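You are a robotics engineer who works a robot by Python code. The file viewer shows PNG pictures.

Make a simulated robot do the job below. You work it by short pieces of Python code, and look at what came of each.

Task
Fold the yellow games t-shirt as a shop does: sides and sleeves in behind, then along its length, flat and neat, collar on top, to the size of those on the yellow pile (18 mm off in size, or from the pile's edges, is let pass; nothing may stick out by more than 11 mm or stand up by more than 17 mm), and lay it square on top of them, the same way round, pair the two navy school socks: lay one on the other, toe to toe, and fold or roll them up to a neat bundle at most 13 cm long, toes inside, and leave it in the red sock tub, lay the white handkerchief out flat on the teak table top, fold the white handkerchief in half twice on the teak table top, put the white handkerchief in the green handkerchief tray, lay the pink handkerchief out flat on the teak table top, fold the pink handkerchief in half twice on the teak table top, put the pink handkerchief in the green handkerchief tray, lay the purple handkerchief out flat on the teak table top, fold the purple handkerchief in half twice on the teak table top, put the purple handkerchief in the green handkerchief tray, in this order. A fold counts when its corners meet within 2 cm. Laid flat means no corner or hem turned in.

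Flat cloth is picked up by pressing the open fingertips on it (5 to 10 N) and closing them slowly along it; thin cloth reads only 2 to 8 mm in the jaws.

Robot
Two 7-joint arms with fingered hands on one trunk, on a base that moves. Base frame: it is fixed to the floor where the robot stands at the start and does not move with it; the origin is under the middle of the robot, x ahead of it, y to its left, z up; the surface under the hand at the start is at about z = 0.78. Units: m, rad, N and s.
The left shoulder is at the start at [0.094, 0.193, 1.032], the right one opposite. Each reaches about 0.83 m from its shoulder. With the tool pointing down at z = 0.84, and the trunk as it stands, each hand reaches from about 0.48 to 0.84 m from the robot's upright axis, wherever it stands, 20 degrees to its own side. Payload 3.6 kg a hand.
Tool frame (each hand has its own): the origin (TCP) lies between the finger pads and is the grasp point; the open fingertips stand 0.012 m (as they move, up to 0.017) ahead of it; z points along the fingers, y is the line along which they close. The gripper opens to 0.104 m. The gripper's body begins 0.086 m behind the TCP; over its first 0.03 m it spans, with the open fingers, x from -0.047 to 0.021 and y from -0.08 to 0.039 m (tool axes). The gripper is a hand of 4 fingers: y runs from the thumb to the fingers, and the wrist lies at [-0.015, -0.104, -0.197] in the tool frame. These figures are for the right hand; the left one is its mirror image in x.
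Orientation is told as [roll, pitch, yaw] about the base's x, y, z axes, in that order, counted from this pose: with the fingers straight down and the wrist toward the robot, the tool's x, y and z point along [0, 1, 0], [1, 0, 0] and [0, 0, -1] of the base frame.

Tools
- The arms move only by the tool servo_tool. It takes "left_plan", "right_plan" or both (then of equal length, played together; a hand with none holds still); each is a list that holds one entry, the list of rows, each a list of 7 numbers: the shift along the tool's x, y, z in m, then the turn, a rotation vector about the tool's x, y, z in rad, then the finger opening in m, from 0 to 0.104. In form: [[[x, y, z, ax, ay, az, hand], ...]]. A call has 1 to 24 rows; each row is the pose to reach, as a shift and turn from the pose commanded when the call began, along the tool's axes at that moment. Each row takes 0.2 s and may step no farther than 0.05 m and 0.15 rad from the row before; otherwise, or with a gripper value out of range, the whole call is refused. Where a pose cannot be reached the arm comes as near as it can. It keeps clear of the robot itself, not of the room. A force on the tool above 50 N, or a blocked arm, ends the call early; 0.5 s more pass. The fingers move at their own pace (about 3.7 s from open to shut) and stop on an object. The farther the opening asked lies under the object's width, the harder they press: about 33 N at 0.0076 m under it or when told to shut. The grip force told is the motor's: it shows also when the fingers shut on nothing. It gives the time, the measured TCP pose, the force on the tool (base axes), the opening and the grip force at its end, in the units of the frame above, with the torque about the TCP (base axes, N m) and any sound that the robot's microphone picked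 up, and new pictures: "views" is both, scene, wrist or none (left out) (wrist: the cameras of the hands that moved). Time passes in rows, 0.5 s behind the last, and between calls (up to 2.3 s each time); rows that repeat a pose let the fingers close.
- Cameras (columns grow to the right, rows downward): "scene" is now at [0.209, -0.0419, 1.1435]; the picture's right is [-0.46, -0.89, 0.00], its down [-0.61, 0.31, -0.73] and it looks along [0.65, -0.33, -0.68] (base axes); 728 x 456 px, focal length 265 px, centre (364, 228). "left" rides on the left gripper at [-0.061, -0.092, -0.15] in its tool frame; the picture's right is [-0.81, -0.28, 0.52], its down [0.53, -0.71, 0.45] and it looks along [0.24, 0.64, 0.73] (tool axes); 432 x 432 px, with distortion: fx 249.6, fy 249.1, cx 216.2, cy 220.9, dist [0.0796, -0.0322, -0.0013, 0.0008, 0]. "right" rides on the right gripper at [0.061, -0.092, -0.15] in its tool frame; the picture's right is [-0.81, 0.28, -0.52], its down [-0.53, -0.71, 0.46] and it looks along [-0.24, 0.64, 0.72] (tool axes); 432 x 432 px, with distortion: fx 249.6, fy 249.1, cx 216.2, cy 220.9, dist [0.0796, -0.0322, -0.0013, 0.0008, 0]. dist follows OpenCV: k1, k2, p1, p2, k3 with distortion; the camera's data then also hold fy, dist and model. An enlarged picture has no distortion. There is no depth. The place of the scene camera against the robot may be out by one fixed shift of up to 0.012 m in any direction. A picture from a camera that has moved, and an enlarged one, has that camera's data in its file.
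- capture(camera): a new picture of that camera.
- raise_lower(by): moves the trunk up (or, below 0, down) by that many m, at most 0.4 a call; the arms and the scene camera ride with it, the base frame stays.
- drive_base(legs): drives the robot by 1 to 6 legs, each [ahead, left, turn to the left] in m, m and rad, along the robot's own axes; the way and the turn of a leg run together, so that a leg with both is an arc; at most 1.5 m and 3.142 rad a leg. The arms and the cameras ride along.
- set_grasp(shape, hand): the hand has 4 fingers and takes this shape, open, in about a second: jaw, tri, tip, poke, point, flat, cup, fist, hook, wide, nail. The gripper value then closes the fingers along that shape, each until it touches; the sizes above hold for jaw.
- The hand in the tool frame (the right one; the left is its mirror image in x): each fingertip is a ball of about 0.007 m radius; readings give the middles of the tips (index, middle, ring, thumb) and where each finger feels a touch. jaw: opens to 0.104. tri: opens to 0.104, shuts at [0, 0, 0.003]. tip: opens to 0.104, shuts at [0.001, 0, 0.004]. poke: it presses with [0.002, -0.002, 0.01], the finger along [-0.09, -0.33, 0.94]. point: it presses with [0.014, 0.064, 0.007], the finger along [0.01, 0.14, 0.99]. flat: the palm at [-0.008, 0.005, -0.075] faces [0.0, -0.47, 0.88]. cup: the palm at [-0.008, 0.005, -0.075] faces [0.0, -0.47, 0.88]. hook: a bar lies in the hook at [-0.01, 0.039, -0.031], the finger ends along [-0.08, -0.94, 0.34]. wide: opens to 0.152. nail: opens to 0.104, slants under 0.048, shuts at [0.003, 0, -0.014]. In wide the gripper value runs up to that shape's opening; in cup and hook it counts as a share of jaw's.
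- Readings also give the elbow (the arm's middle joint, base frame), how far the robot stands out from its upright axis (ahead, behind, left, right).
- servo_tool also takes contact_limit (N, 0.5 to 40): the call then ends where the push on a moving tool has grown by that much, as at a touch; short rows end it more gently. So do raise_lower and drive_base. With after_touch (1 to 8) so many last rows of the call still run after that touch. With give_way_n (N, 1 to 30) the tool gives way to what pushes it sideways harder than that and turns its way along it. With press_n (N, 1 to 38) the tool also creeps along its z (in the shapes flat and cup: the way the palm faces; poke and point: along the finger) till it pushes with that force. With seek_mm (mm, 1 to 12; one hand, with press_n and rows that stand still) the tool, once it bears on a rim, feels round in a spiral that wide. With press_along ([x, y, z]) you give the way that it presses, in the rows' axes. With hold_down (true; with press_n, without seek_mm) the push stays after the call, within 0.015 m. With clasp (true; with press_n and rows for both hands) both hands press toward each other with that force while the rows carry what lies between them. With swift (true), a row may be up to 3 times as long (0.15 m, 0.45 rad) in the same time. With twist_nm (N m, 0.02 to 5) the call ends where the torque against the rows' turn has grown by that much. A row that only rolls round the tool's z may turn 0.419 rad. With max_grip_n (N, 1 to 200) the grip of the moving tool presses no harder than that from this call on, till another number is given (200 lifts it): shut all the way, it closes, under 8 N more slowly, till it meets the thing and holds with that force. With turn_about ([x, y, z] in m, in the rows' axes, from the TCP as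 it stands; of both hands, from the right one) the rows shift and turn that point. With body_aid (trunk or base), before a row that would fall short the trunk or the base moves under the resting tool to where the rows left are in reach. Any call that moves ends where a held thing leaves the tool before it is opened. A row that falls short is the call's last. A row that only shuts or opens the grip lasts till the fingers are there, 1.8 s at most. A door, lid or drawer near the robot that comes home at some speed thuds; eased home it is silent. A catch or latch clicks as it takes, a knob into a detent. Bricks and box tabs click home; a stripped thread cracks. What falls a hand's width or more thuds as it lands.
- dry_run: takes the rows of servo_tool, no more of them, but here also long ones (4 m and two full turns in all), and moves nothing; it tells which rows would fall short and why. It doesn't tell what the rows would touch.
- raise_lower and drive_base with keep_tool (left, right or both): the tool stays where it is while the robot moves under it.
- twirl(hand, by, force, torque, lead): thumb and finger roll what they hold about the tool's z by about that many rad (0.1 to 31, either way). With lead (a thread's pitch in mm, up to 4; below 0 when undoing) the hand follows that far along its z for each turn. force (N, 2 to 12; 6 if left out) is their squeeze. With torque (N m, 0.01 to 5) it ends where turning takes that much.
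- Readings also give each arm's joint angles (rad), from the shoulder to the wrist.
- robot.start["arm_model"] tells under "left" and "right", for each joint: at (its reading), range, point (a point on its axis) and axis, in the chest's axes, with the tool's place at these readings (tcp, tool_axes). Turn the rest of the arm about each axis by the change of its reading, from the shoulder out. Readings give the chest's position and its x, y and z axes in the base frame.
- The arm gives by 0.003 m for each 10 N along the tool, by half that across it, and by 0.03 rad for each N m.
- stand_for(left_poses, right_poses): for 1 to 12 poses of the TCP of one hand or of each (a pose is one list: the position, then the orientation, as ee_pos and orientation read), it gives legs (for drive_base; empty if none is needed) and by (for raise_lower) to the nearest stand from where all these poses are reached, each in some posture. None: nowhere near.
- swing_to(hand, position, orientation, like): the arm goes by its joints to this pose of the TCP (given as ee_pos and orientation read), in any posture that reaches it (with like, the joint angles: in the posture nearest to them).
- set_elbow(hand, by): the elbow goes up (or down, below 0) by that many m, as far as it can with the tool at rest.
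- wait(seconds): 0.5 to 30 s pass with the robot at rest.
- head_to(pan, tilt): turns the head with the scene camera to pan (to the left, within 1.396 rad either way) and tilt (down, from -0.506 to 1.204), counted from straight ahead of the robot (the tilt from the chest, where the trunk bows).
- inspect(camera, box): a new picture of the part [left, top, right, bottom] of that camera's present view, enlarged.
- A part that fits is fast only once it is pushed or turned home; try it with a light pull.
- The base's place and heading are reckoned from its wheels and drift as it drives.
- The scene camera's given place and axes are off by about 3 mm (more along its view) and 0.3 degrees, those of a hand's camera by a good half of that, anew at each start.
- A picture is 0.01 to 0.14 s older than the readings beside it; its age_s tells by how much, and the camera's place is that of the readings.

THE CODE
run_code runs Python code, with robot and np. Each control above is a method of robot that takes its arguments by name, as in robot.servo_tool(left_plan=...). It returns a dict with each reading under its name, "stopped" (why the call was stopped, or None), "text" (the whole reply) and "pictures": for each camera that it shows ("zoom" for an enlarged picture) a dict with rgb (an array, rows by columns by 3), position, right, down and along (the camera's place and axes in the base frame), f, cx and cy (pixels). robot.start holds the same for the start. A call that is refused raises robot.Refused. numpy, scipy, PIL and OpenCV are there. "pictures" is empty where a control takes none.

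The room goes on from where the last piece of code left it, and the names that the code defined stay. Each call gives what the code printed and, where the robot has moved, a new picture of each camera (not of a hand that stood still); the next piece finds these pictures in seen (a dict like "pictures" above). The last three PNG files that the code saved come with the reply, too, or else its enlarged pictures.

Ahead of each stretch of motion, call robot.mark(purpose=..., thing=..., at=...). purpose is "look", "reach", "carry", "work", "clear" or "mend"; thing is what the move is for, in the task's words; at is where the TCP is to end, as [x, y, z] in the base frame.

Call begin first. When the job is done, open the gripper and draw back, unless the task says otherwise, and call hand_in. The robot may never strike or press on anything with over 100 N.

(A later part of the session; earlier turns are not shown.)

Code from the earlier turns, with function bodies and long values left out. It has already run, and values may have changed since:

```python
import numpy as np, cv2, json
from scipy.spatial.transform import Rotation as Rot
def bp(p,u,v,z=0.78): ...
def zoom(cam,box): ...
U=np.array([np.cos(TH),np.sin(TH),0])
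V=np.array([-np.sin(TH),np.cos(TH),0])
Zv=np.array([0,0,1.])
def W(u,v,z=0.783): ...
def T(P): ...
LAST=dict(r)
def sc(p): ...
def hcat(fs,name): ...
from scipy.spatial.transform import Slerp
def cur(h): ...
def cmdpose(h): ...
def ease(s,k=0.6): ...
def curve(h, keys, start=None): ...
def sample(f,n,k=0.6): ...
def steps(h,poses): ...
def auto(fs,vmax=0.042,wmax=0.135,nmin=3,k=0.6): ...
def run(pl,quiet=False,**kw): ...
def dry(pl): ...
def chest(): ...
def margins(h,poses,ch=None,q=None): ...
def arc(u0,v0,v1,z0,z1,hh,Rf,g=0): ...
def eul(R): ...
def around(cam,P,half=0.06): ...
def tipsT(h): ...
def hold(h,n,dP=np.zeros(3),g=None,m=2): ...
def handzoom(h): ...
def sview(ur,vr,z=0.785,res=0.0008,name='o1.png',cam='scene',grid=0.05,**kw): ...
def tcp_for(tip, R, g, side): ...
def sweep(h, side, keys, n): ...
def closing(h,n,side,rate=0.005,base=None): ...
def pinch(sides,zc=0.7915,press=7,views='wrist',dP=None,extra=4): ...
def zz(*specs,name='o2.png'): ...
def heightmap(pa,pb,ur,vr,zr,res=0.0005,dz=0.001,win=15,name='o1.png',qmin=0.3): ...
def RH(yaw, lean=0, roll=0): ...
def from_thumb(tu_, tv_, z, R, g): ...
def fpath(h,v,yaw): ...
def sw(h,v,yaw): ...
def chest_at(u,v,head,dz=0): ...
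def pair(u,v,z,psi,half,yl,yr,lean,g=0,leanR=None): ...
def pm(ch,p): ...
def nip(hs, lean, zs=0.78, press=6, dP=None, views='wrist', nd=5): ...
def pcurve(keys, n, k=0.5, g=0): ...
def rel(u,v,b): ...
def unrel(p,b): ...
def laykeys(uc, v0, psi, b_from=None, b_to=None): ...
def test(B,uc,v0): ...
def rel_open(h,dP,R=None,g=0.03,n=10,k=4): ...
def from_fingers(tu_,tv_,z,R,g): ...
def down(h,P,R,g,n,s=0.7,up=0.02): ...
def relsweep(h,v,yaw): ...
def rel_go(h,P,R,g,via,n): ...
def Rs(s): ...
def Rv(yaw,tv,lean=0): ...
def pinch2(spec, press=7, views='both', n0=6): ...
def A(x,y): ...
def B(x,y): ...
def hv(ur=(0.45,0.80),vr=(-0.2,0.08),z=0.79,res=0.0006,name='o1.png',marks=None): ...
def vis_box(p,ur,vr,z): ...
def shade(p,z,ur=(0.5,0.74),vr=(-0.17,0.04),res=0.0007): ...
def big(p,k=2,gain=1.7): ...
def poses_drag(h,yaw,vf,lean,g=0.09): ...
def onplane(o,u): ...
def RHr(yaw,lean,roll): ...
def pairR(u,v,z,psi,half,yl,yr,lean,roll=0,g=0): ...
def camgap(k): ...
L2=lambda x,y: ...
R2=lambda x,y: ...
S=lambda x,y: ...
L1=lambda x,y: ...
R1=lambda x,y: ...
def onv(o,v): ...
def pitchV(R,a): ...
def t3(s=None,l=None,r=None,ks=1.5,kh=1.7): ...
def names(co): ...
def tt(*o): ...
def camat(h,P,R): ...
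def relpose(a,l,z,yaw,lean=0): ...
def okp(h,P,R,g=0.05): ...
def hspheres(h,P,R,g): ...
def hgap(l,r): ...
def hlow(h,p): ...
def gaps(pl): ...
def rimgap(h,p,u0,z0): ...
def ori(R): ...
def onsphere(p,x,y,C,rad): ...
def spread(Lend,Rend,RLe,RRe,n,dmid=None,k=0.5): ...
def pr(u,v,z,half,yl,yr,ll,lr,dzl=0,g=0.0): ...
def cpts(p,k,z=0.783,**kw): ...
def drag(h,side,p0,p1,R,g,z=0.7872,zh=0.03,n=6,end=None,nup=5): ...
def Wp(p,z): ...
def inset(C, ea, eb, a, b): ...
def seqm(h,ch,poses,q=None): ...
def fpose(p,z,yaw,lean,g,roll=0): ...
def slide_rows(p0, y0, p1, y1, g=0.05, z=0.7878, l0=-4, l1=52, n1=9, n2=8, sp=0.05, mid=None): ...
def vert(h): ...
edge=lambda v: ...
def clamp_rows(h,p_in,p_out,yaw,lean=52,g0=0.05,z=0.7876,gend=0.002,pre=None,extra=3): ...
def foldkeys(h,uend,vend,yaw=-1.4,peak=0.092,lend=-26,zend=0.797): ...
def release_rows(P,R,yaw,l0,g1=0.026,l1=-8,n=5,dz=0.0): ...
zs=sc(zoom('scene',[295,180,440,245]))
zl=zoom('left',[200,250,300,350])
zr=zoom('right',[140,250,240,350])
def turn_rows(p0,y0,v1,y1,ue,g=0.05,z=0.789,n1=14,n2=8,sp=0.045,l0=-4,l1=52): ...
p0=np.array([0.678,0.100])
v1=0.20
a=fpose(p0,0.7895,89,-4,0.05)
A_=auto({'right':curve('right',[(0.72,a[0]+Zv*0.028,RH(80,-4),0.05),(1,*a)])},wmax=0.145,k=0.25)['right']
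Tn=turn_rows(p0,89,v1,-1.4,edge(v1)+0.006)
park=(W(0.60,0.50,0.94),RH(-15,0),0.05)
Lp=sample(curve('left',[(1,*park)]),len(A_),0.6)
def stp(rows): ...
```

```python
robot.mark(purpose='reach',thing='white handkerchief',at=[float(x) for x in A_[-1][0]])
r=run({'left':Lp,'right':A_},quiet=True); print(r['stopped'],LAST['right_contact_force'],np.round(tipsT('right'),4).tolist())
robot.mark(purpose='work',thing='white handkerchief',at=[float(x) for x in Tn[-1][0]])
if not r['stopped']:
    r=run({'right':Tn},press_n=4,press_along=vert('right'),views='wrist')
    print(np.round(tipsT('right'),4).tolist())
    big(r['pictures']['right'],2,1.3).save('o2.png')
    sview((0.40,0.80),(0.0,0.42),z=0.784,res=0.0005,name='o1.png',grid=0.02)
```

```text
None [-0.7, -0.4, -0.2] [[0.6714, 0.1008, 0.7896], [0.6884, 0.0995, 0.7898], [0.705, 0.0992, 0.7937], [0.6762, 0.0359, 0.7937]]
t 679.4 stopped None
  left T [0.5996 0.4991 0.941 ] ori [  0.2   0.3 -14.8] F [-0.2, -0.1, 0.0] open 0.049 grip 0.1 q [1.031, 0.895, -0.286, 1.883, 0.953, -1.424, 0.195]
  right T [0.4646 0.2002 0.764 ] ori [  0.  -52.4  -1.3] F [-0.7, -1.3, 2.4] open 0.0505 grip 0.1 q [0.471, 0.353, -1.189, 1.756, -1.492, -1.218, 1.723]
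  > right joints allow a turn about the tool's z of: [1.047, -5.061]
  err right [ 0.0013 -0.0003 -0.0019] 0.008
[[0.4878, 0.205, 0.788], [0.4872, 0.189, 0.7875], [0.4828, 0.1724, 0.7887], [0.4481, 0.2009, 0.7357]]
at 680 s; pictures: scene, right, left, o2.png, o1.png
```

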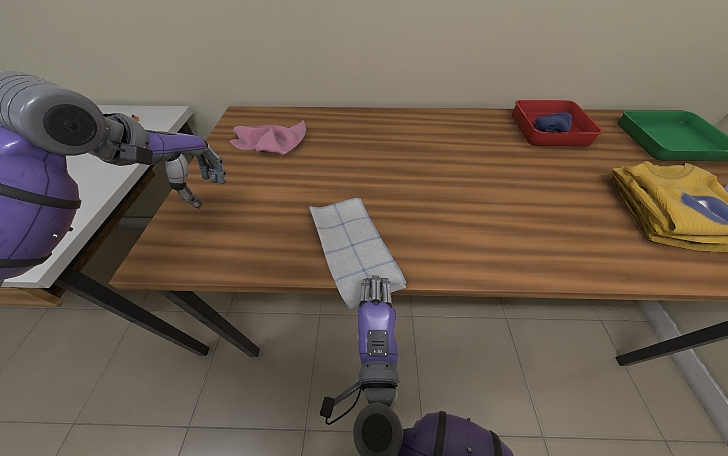

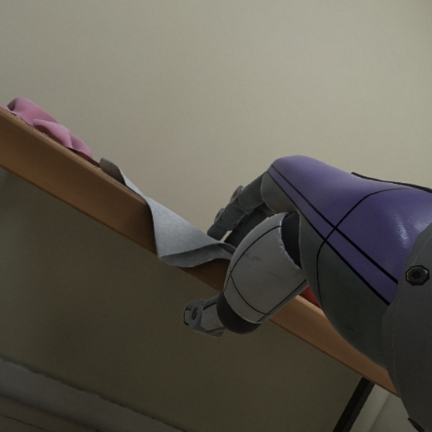

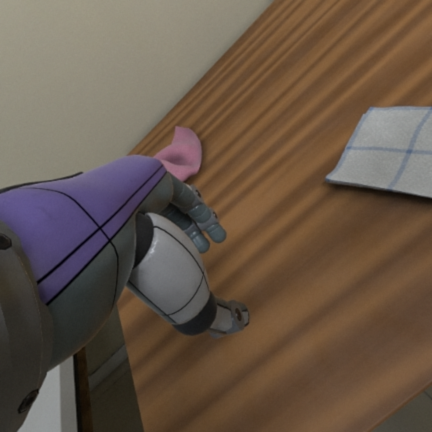

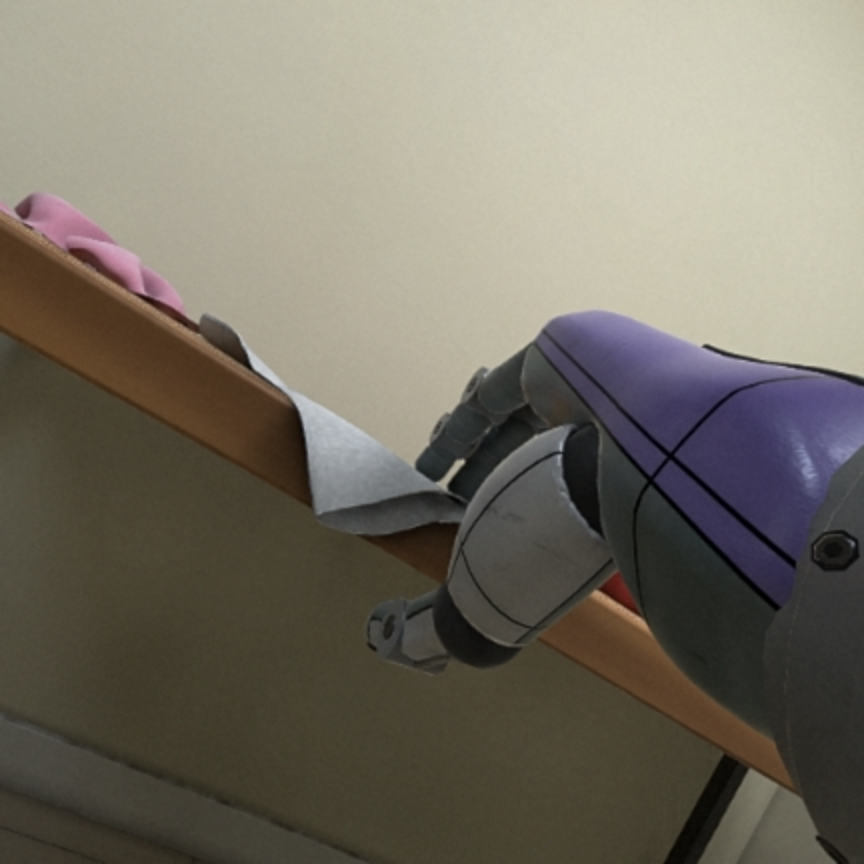

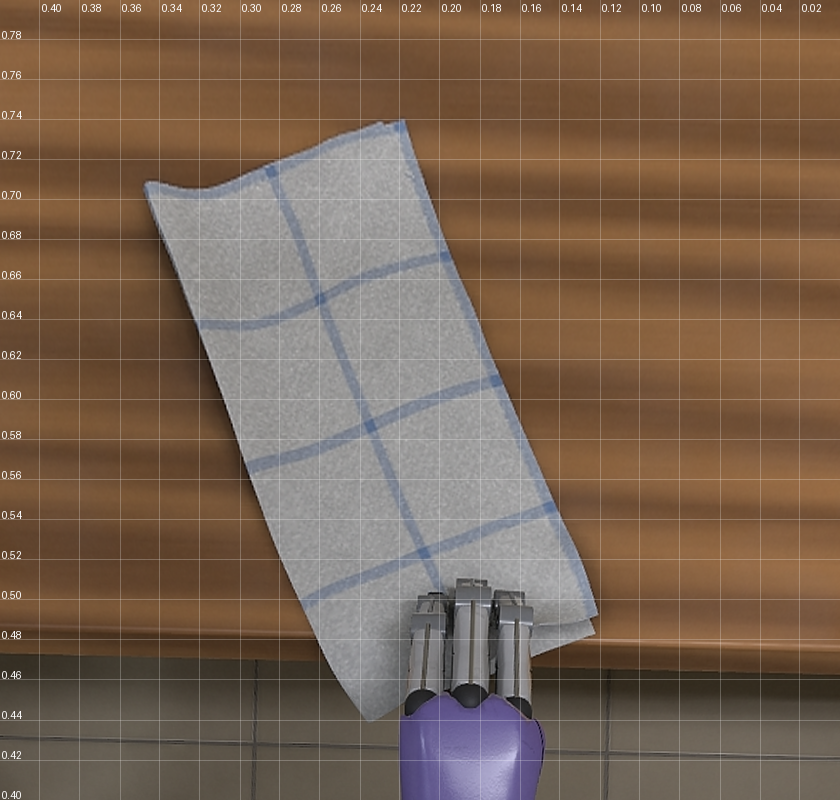

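```python
pin=np.array([edge(0.2)+0.0065,0.2]); pout=np.array([edge(0.2)-0.001,0.2])
rows=clamp_rows('right',pin,pout,-1.4,z=0.7875,gend=0.001,extra=2)
robot.mark(purpose='reach',thing='white handkerchief',at=[float(x) for x in rows[-1][0]])
r=run({'right':rows},views='wrist'); print(np.round(tipsT('right'),4).tolist())
big(r['pictures']['right'],2,1.4).save('o2.png')
sview((0.40,0.80),(0.0,0.42),z=0.784,res=0.0005,name='o1.png',grid=0.02)
```

```text
t 682.4 stopped None
  left T [0.5994 0.4993 0.9408] ori [  0.2   0.3 -14.8] F [0.0, -0.1, 0.1] open 0.049 grip 0.0 q [1.03, 0.895, -0.286, 1.883, 0.953, -1.424, 0.194]
  right T [0.4719 0.1998 0.7854] ori [ -0.2 -52.1  -1.1] F [-1.1, -1.1, 6.3] open 0.0 grip 5.2 q [0.475, 0.363, -1.164, 1.836, -1.445, -1.201, 1.639]
  > right_touch: [-, -, -, [-0.0014, -0.0051, 0.0097]]
  > right joints allow a turn about the tool's z of: [1.047, -5.061]
  err right [ 0.0005 -0.0004  0.0017] 0.003
[[0.4808, 0.2065, 0.7879], [0.481, 0.1882, 0.7875], [0.475, 0.1722, 0.7877], [0.4713, 0.1986, 0.7752]]
at 683 s; pictures: scene, right, o2.png, o1.png
```

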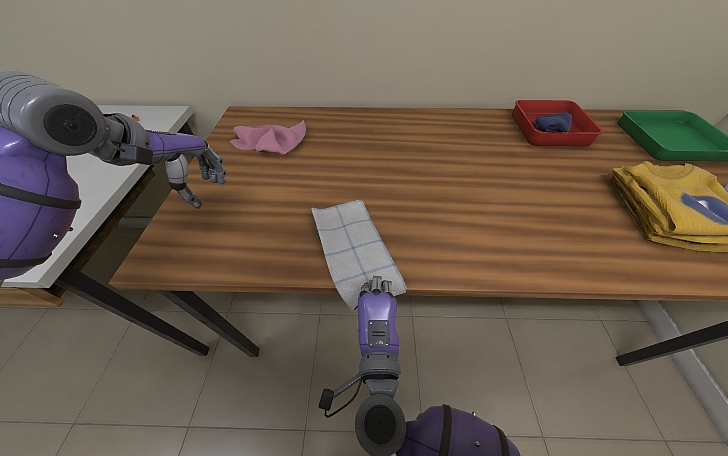

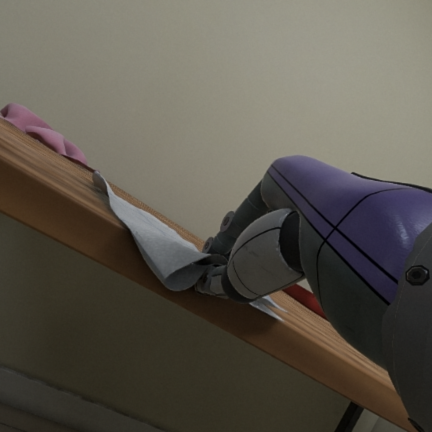

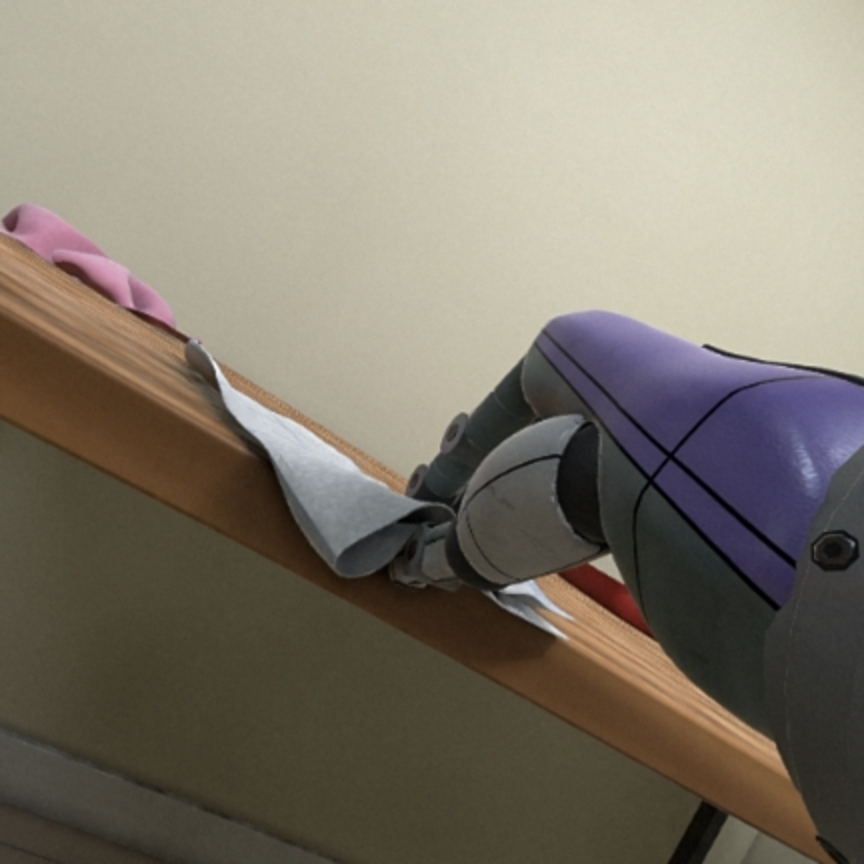

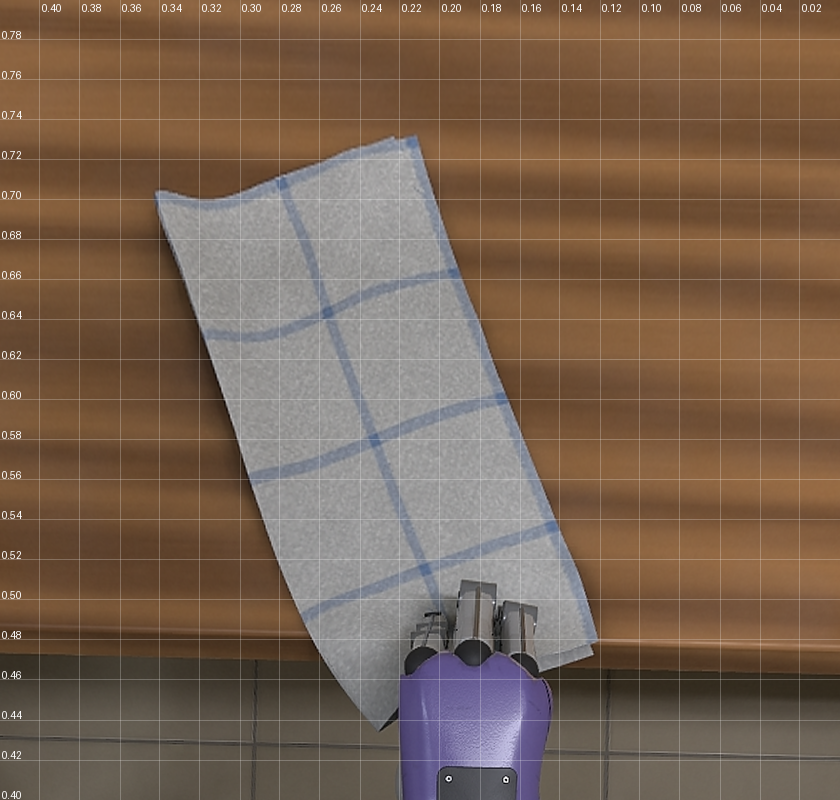

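```python
def pit(R,yaw,a):
    lf=np.cos(np.radians(yaw))*V-np.sin(np.radians(yaw))*U
    return Rot.from_rotvec(-lf*np.radians(a)).as_matrix()@R
Rc=RH(-1.4,52); Pc=cur('right')[0]; t0=T(Pc)[:2]; te=np.array([0.661,0.269])
K=[(0.12,0.025,0.035,-8),(0.3,0.22,0.078,-32),(0.5,0.5,0.095,-56),(0.75,0.82,0.065,-72),(1,1.0,0.021,-80)]
f2=curve('right',[(s,Wp(t0+(te-t0)*a,0.782+z),pit(Rc,20.4,l),0.0) for s,a,z,l in K])
rows=[f2(s) for s in (0.04,0.09,0.145,0.20,0.26,0.32,0.38,0.44,0.51,0.58,0.65,0.71,0.75)]
print(steps('right',rows),margins('right',rows+[f2(1)]),hlow('right',f2(1)))
robot.mark(purpose='work',thing='white handkerchief',at=[float(x) for x in f2(1)[0]])
r=run({'right':rows},views='wrist')
pR=r['pictures']['right']; pL=robot.capture(camera='left')['pictures']['left']
big(pL,2,1.2).save('a.png'); big(pR,2,1.2).save('b.png'); hcat(['a.png','b.png'],'o2.png')
zs=sc(zoom('scene',[280,170,425,270])); big(zs,1,1.1).save('o1.png')
```

```text
(np.float64(0.021467632239395407), np.float64(0.13962634015954653)) [0.6, 0.53, 0.44, 0.38, 0.37, 0.38, 0.31, 0.26, 0.16, 0.14, 0.19, 0.31, 0.32, -0.044] 0.787
t 685.9 stopped None
  left T [0.5996 0.4992 0.9409] ori [  0.3   0.3 -14.8] F [-0.3, -0.1, 0.1] open 0.049 grip 0.1 q [1.031, 0.895, -0.286, 1.883, 0.953, -1.424, 0.194]
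  right T [0.6262 0.256  0.8443] ori [-21.7  17.8   6.5] F [-0.6, -0.4, 0.1] open 0.0 grip 29.3 q [1.429, -0.202, -0.892, 1.035, 0.133, -1.733, 0.506]
  > right joints allow a turn about the tool's z of: [0.524, -1.222]
  err right [-0.0007 -0.0005 -0.0027] 0.006
at 687 s; pictures: scene, right, o2.png, o1.png
```

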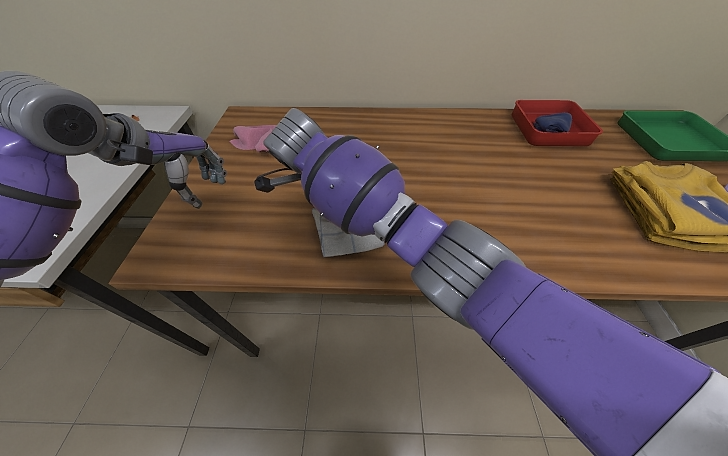

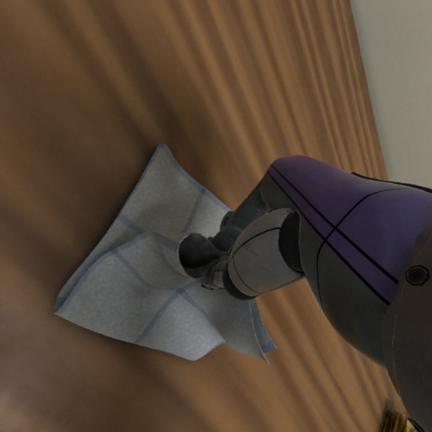

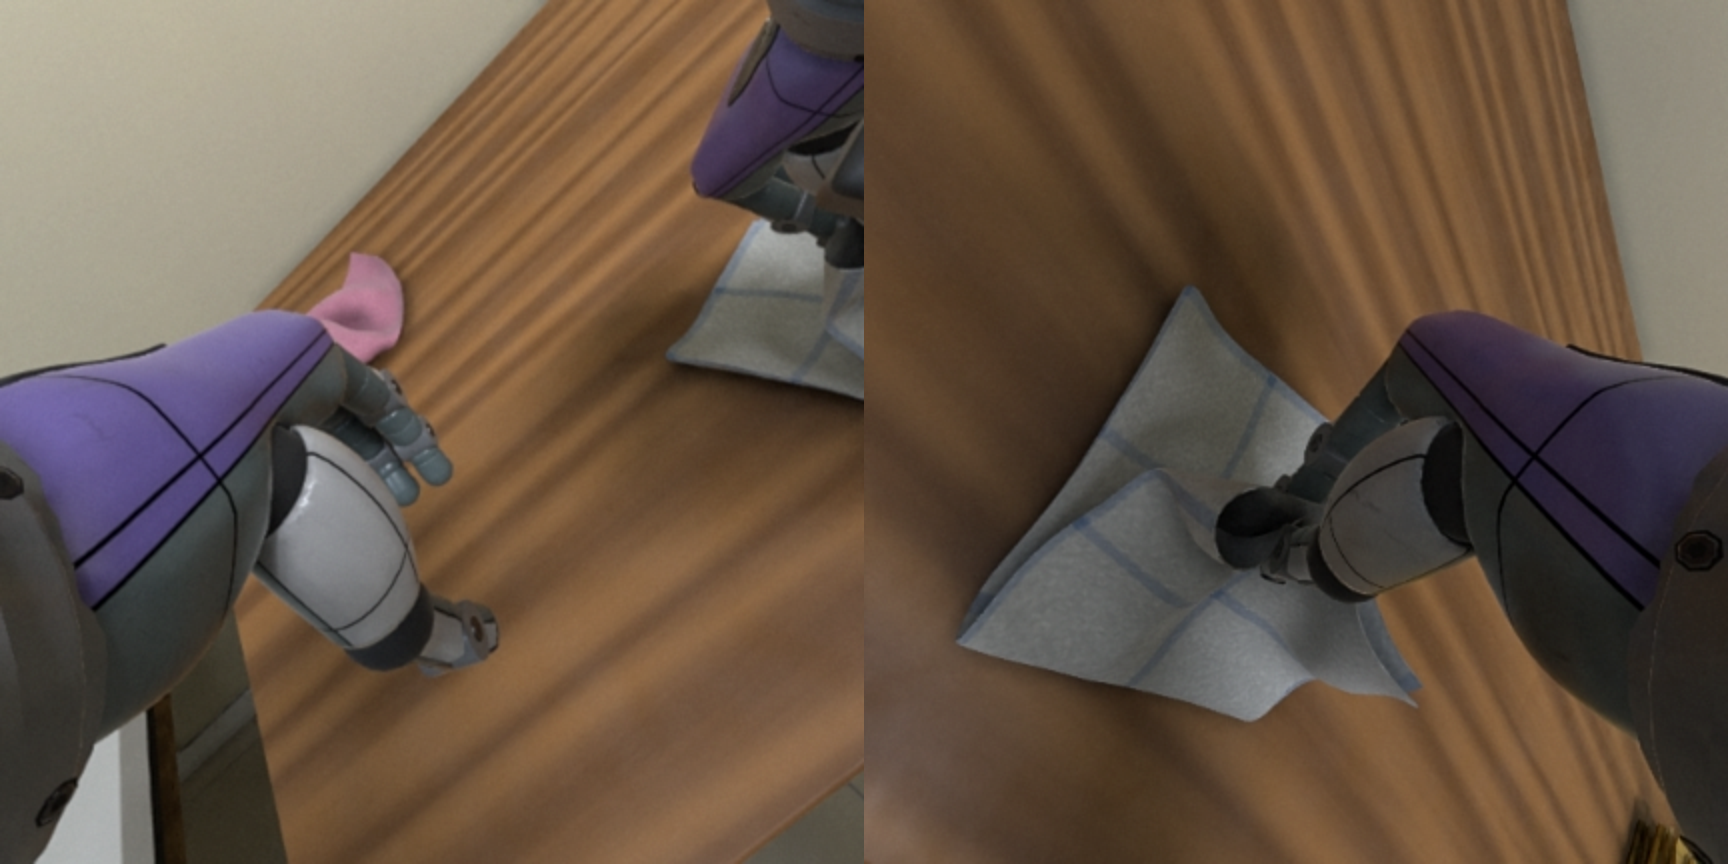

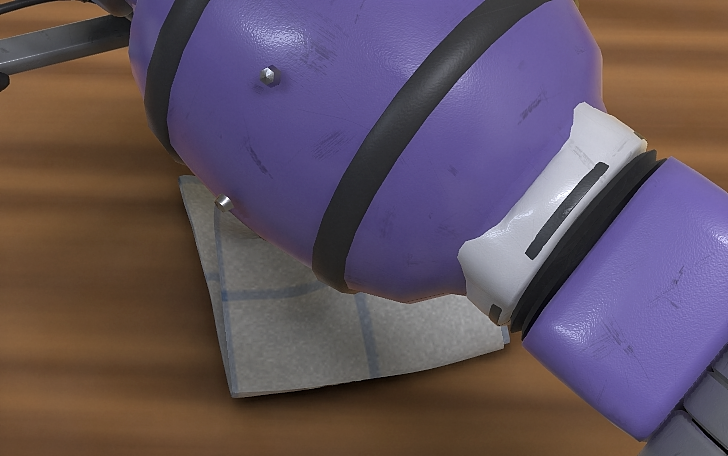

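```python
print('mid far',tt((pL,714/2,290/2),(pR,411/2,375/2)),'crease far',tt((pL,667/2,356/2),(pR,326/2,287/2)))
cpts(pL,2,0.786,open=(752,222))
for a in (-64,-68,-72,-76):
    R=pit(Rc,20.4,a); p=(Wp(te,0.80),R,0); print(a,margins('right',[p]),okp('right',*p[:2]),hlow('right',p),np.round(np.degrees(ori(R)),1))
```

```text
mid far (array([0.7006, 0.2814, 0.7871]), np.float64(0.0012)) crease far (array([0.6827, 0.3389, 0.7954]), np.float64(0.0011))
{'open': [0.7189, 0.2275]}
-64 [0.22] True 0.786 [-19.8   9.7  -8.6]
-68 [0.16] True 0.786 [-20.7  13.6  -8.8]
-72 [0.07] True 0.785 [-21.7  17.5  -9.1]
-76 [-0.103] False 0.785 [-22.8  21.3  -9.4]
at 687 s; pictures: scene
```

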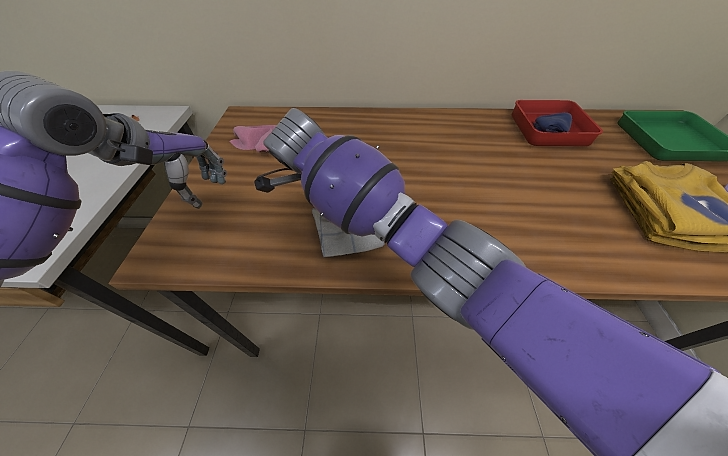

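```python
P,R=cur('right'); axs=np.array([0.937,0.349,0]); lf=np.array([-0.349,0.937,0])
o=np.array(pR['position'])
for n,(x,y) in dict(c1=(554,688),c2=(553,707),tube=(355,530),kink=(297,468),mid=(447,682),loopR=(390,720)).items():
    d=bp(pR,x/2,y/2,0.78)-o; d/=np.linalg.norm(d)
    print(n,[ (lambda q:np.round([q@axs,q@lf,q[2]],3).tolist())(T(o+d*t-P)) for t in (0.14,0.16,0.18,0.2,0.22,0.24)])
```

```text
c1 [[-0.028, 0.002, 0.065], [-0.029, -0.015, 0.055], [-0.029, -0.032, 0.044], [-0.03, -0.049, 0.034], [-0.031, -0.067, 0.023], [-0.032, -0.084, 0.013]]
c2 [[-0.032, 0.001, 0.066], [-0.033, -0.016, 0.056], [-0.035, -0.033, 0.045], [-0.036, -0.05, 0.035], [-0.037, -0.067, 0.025], [-0.039, -0.084, 0.014]]
tube [[-0.01, 0.044, 0.022], [-0.008, 0.033, 0.006], [-0.006, 0.022, -0.011], [-0.004, 0.011, -0.028], [-0.003, 0.0, -0.044], [-0.001, -0.011, -0.061]]
kink [[-0.001, 0.063, 0.013], [0.003, 0.055, -0.005], [0.006, 0.046, -0.023], [0.009, 0.038, -0.041], [0.012, 0.03, -0.059], [0.015, 0.022, -0.077]]
mid [[-0.036, 0.017, 0.046], [-0.038, 0.002, 0.033], [-0.04, -0.013, 0.019], [-0.042, -0.028, 0.006], [-0.044, -0.043, -0.007], [-0.046, -0.058, -0.02]]
loopR [[-0.049, 0.025, 0.04], [-0.052, 0.011, 0.026], [-0.056, -0.002, 0.011], [-0.06, -0.016, -0.003], [-0.063, -0.03, -0.017], [-0.067, -0.043, -0.031]]
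at 687 s; pictures: none, as the robot has not moved
```

```python
te=np.array([0.7006,0.2814])-0.041*axs[:2]+0.005*lf[:2]; print(te)
Re=pit(Rc,20.4,-70.5); Pe=Wp(te,0.801)
rows=sample(curve('right',[(0.55,Wp(te-0.006*axs[:2],0.822),Re,0),(1,Pe,Re,0)]),5,0.5); print(margins('right',rows))
r=run({'right':rows},views='wrist')
pR=r['pictures']['right']; pL=robot.capture(camera='left')['pictures']['left']
zl=zoom('left',[312,90,432,230]); big(zl,2,1.3).save('a.png'); big(pR,2,1.3).save('b.png'); hcat(['a.png','b.png'],'o2.png')
```

```text
[0.660438 0.271776]
[0.24, 0.22, 0.18, 0.15, 0.13]
t 688.3 stopped None
  left T [0.5995 0.4992 0.9406] ori [  0.2   0.3 -14.8] F [0.0, -0.2, 0.1] open 0.049 grip 0.1 q [1.028, 0.894, -0.286, 1.881, 0.951, -1.422, 0.194]
  right T [0.6606 0.2717 0.801 ] ori [-21.4  15.9   6.6] F [-0.2, -0.2, 1.1] open 0.0 grip 33.1 q [1.583, -0.3, -1.141, 0.583, 0.37, -1.395, 0.595]
  > right joints allow a turn about the tool's z of: [0.175, -0.698]
  err right [ 0.0001 -0.      0.    ] 0.003
at 688 s; pictures: scene, right, o2.png
```

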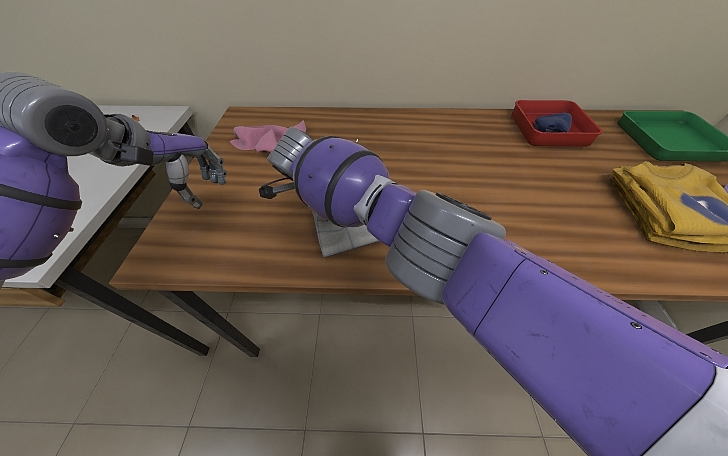

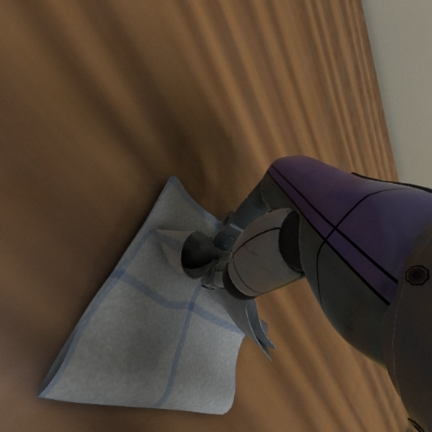

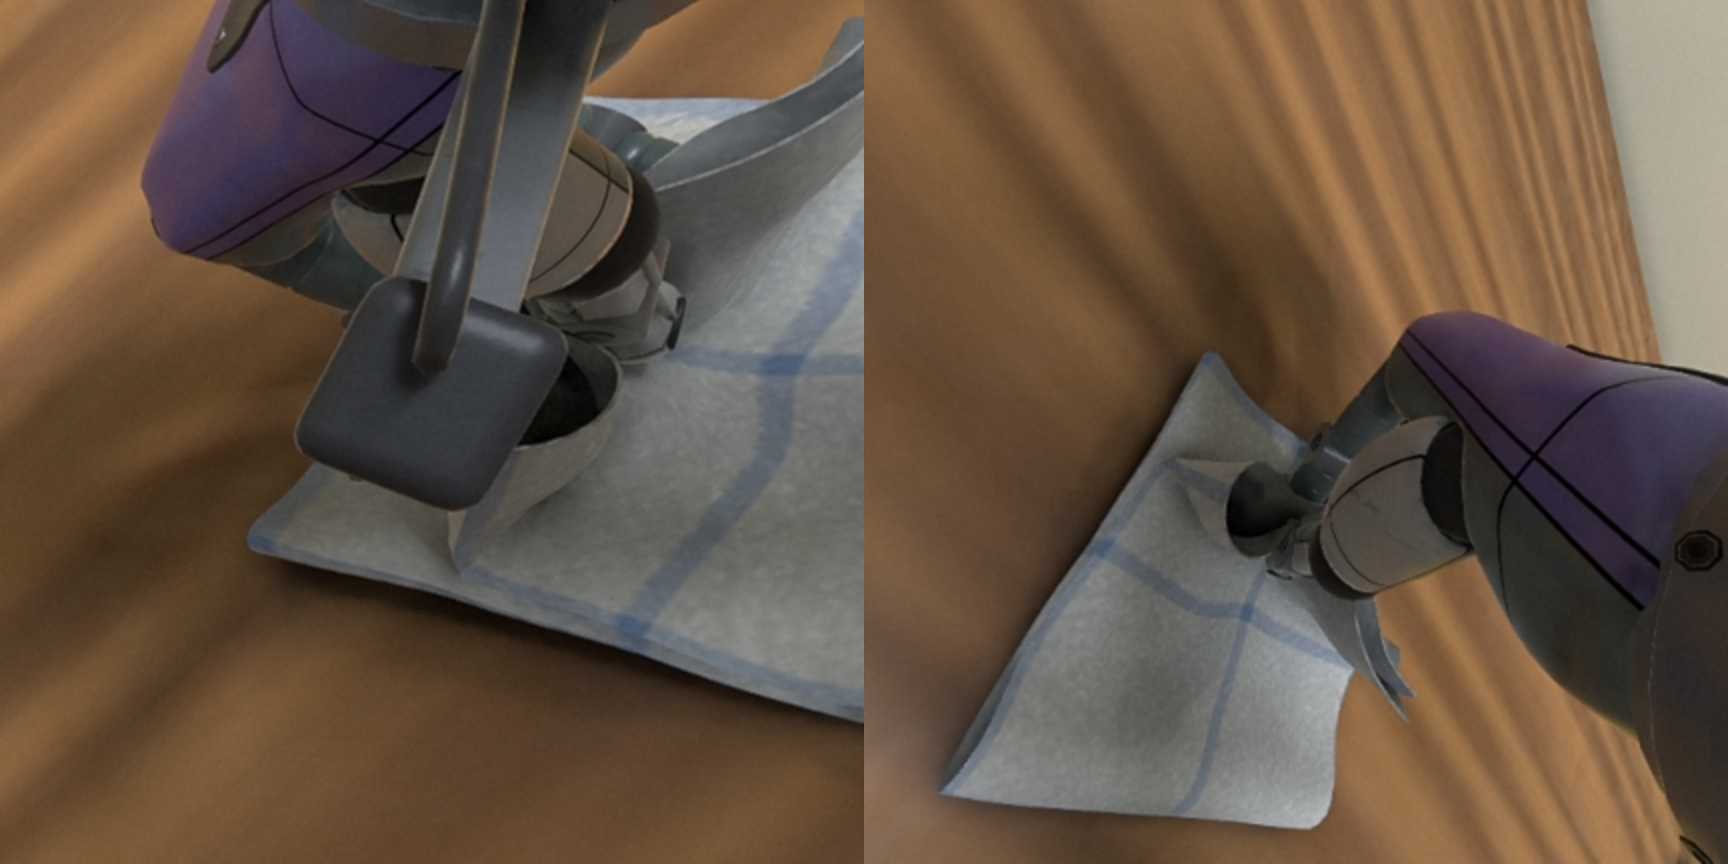

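```python
P,R=cur('right'); th=P+R@np.array([0,-0.007,0.0035]); print(np.round(T(th),4))
Rn=RH(8,-3); sl=Slerp([0,1],Rot.from_matrix([R,Rn])); ax3=axs[0]*U+axs[1]*V
rows=[]
for i,(g,k,fw,dz) in enumerate([(0.0126,0.1,0,0),(0.0126,0.25,0,0),(0.017,0.4,0,0),(0.022,0.55,0,0.001),(0.028,0.7,0.002,0.003),(0.033,0.85,0.007,0.005),(0.039,1,0.014,0.007),(0.044,1,0.022,0.009),(0.048,1,0.03,0.014),(0.05,1,0.035,0.03),(0.05,1,0.03,0.05)]):
    Rk=sl(k).as_matrix(); ge=min(g,0.0055*(i+1)); rows.append((tcp_for(th+ax3*fw+Zv*dz,Rk,ge,-1),Rk,g))
rows+=sample(curve('right',[(1,W(0.66,0.20,0.875),RH(12,-4),0.05)],start=rows[-1]),4,0.3)
print(margins('right',rows),[hlow('right',p) for p in rows],steps('right',rows))
robot.mark(purpose='clear',thing='white handkerchief',at=[float(x) for x in rows[-1][0]])
r=run({'right':rows},views='wrist')
pR=r['pictures']['right']; pL=robot.capture(camera='left')['pictures']['left']
zl=zoom('left',[312,90,432,230]); big(zl,2,1.3).save('a.png'); big(pR,2,1.3).save('b.png'); hcat(['a.png','b.png'],'o2.png')
zs=sc(zoom('scene',[280,170,425,270])); big(zs,1,1.1).save('o1.png')
```

```text
[0.6531 0.2696 0.7998]
[0.16, 0.23, 0.29, 0.34, 0.38, 0.41, 0.43, 0.39, 0.36, 0.34, 0.38, 0.48, 0.59, 0.69, 0.74] [0.785, 0.785, 0.785, 0.787, 0.79, 0.793, 0.797, 0.798, 0.803, 0.819, 0.839, 0.844, 0.85, 0.857, 0.862] (np.float64(0.028815612959891778), np.float64(0.06492423788123387))
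t 691.7 stopped None
  left T [0.5996 0.4993 0.941 ] ori [  0.2   0.3 -14.8] F [0.0, 0.0, 0.2] open 0.049 grip 0.0 q [1.03, 0.895, -0.284, 1.883, 0.953, -1.424, 0.194]
  right T [0.66   0.2001 0.8746] ori [-0.2  3.9 12. ] F [-0.6, -0.4, -0.3] open 0.0491 grip 0.1 q [1.642, 0.36, -1.286, 1.496, 0.733, -1.29, 0.892]
  > right joints allow a turn about the tool's z of: [1.571, -1.571]
  err right [ 0.      0.0001 -0.0004] 0.004
at 692 s; pictures: scene, right, o2.png, o1.png
```

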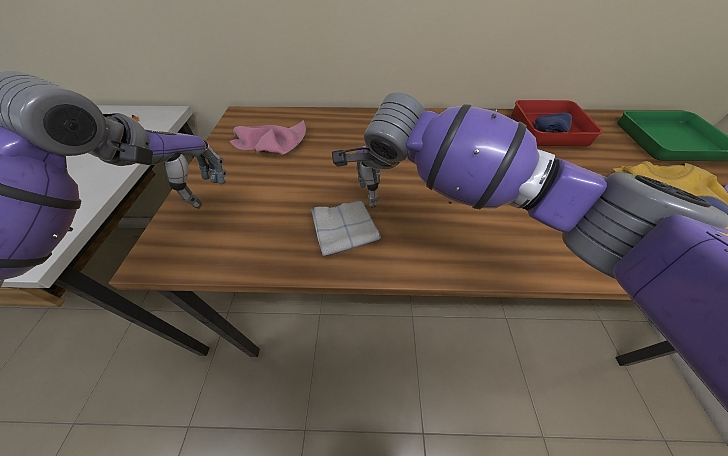

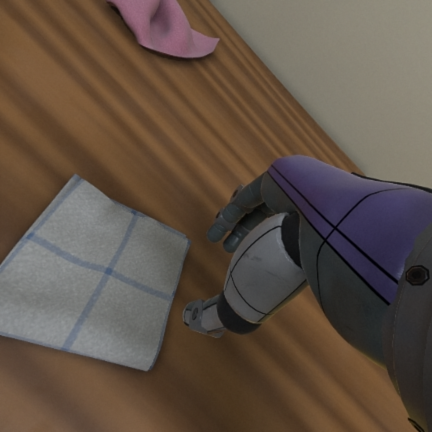

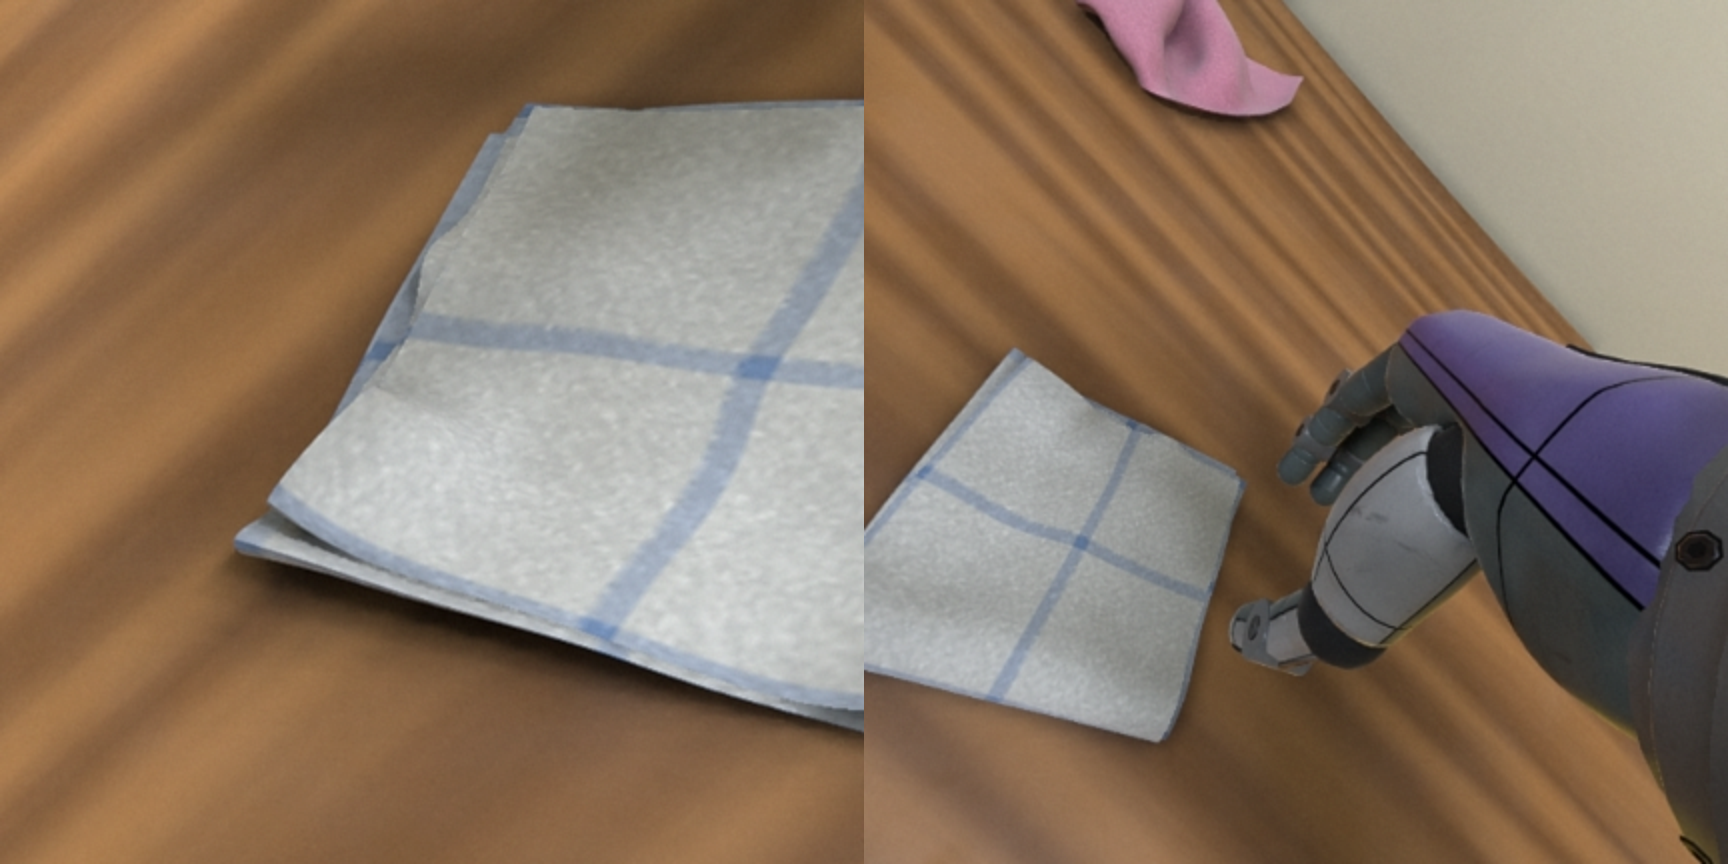

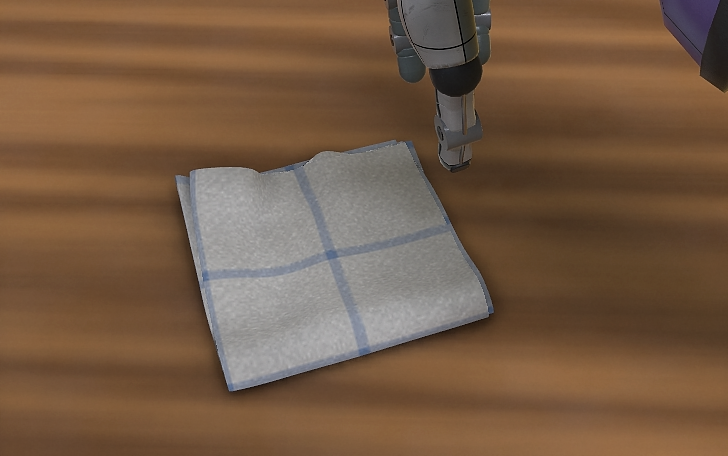

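```python
print('open top',tt((zs,407,143),(zl,531/2,107/2)),'open low',tt((zs,394,141),(zl,490/2,134/2)))
print('crease top',tt((zs,190,171),(zl,268/2,500/2)),'crease low',tt((zs,176,177),(zl,235/2,545/2)))
print('near mid',tt((zs,364,351),(pR,131/2,698/2)),'near R',tt((zs,491,313),(pR,301/2,738/2)),'cross',tt((zs,331,255),(pR,218/2,543/2)))
zr=zoom('right',[160,205,220,265]); big(zr,1,1.4).save('a.png'); zl2=zoom('left',[365,95,405,135]); big(zl2,1,1.2).save('b.png'); hcat(['a.png','b.png'],'o2.png')
zt=sc(zoom('scene',[600,90,728,180])); big(zt,1,1.2).save('o1.png')
```

```text
open top (array([0.7242, 0.2135, 0.7823]), np.float64(0.0028)) open low (array([0.7284, 0.2209, 0.7798]), np.float64(0.0027))
crease top (array([0.6855, 0.3307, 0.801 ]), np.float64(0.0031)) crease low (array([0.6874, 0.3396, 0.7942]), np.float64(0.0031))
near mid (array([0.5783, 0.2358, 0.7904]), np.float64(0.0021)) near R (array([0.6021, 0.1721, 0.7877]), np.float64(0.0021)) cross (array([0.6381, 0.254 , 0.7916]), np.float64(0.0017))
at 692 s; pictures: o2.png, o1.png
```

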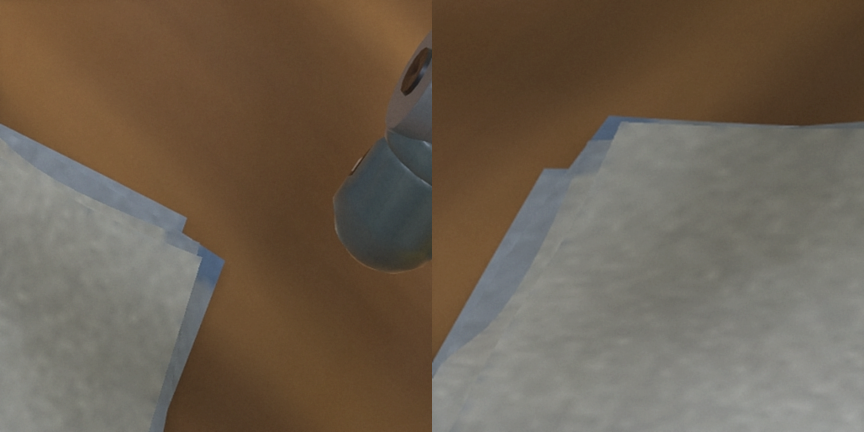

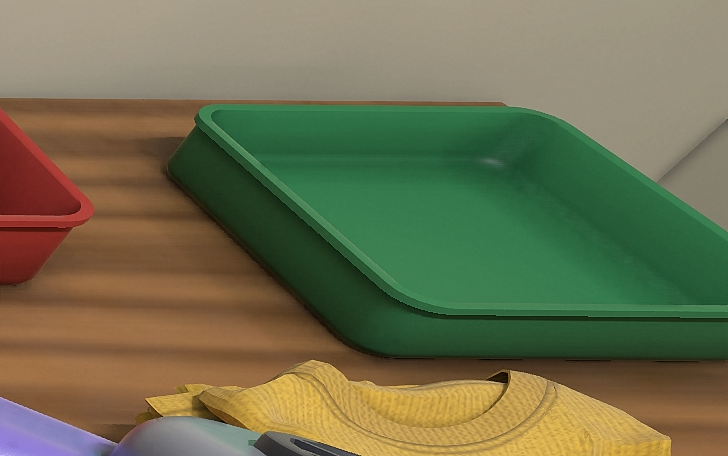

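```python
p0=np.array([0.5783,0.2358])+0.036*axs[:2]; v1=0.215; p1=np.array([edge(v1)+0.0065,v1])
a=fpose(p0,0.7915,24,-4,0.05)
A_=auto({'right':curve('right',[(0.7,a[0]+Zv*0.028,RH(22,-4),0.05),(1,*a)])},wmax=0.145,k=0.5,nmin=6)['right']
S_=slide_rows(p0,24,p1,-1.4,z=0.790,n1=6,n2=8)
print(len(A_),margins('right',A_+S_),stp(A_+S_))
robot.mark(purpose='reach',thing='white handkerchief',at=[float(x) for x in A_[-1][0]])
r=run({'right':A_},quiet=True); print(r['stopped'],LAST['right_contact_force'],np.round(tipsT('right'),4).tolist())
robot.mark(purpose='carry',thing='white handkerchief',at=[float(x) for x in S_[-1][0]])
if not r['stopped']:
    r=run({'right':S_},press_n=4,press_along=vert('right'),views='wrist')
    print(np.round(tipsT('right'),4).tolist())
    big(r['pictures']['right'],2,1.3).save('o2.png')
    sview((0.40,0.66),(0.08,0.36),z=0.787,res=0.0004,name='o1.png',grid=0.02)
```

```text
6 [0.71, 0.71, 0.72, 0.77, 0.79, 0.79, 0.79, 0.75, 0.67, 0.58, 0.49, 0.43, 0.39, 0.34, 0.42, 0.47, 0.52, 0.59, 0.67, 0.67] (np.float64(0.03144867722802884), np.float64(0.13514131908226407))
None [-0.7, -0.5, 0.2] [[0.609, 0.2544, 0.7917], [0.6162, 0.2391, 0.7917], [0.6236, 0.2234, 0.7964], [0.5524, 0.2227, 0.7983]]
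t 696.6 stopped None
  left T [0.5996 0.4992 0.9409] ori [  0.2   0.3 -14.8] F [-0.1, 0.0, 0.0] open 0.049 grip 0.1 q [1.03, 0.894, -0.286, 1.883, 0.953, -1.424, 0.194]
  right T [0.4652 0.2155 0.7653] ori [  0.  -52.1  -1.4] F [-0.2, -0.2, 2.9] open 0.0504 grip 0.1 q [1.04, 0.325, -1.888, 1.731, -1.038, -1.773, 1.873]
  > right joints allow a turn about the tool's z of: [2.094, -3.491]
  err right [ 0.001  -0.     -0.0016] 0.001
[[0.4898, 0.2207, 0.7886], [0.4879, 0.2042, 0.788], [0.4837, 0.1869, 0.791], [0.4467, 0.2162, 0.7378]]
at 697 s; pictures: scene, right, o2.png, o1.png
```

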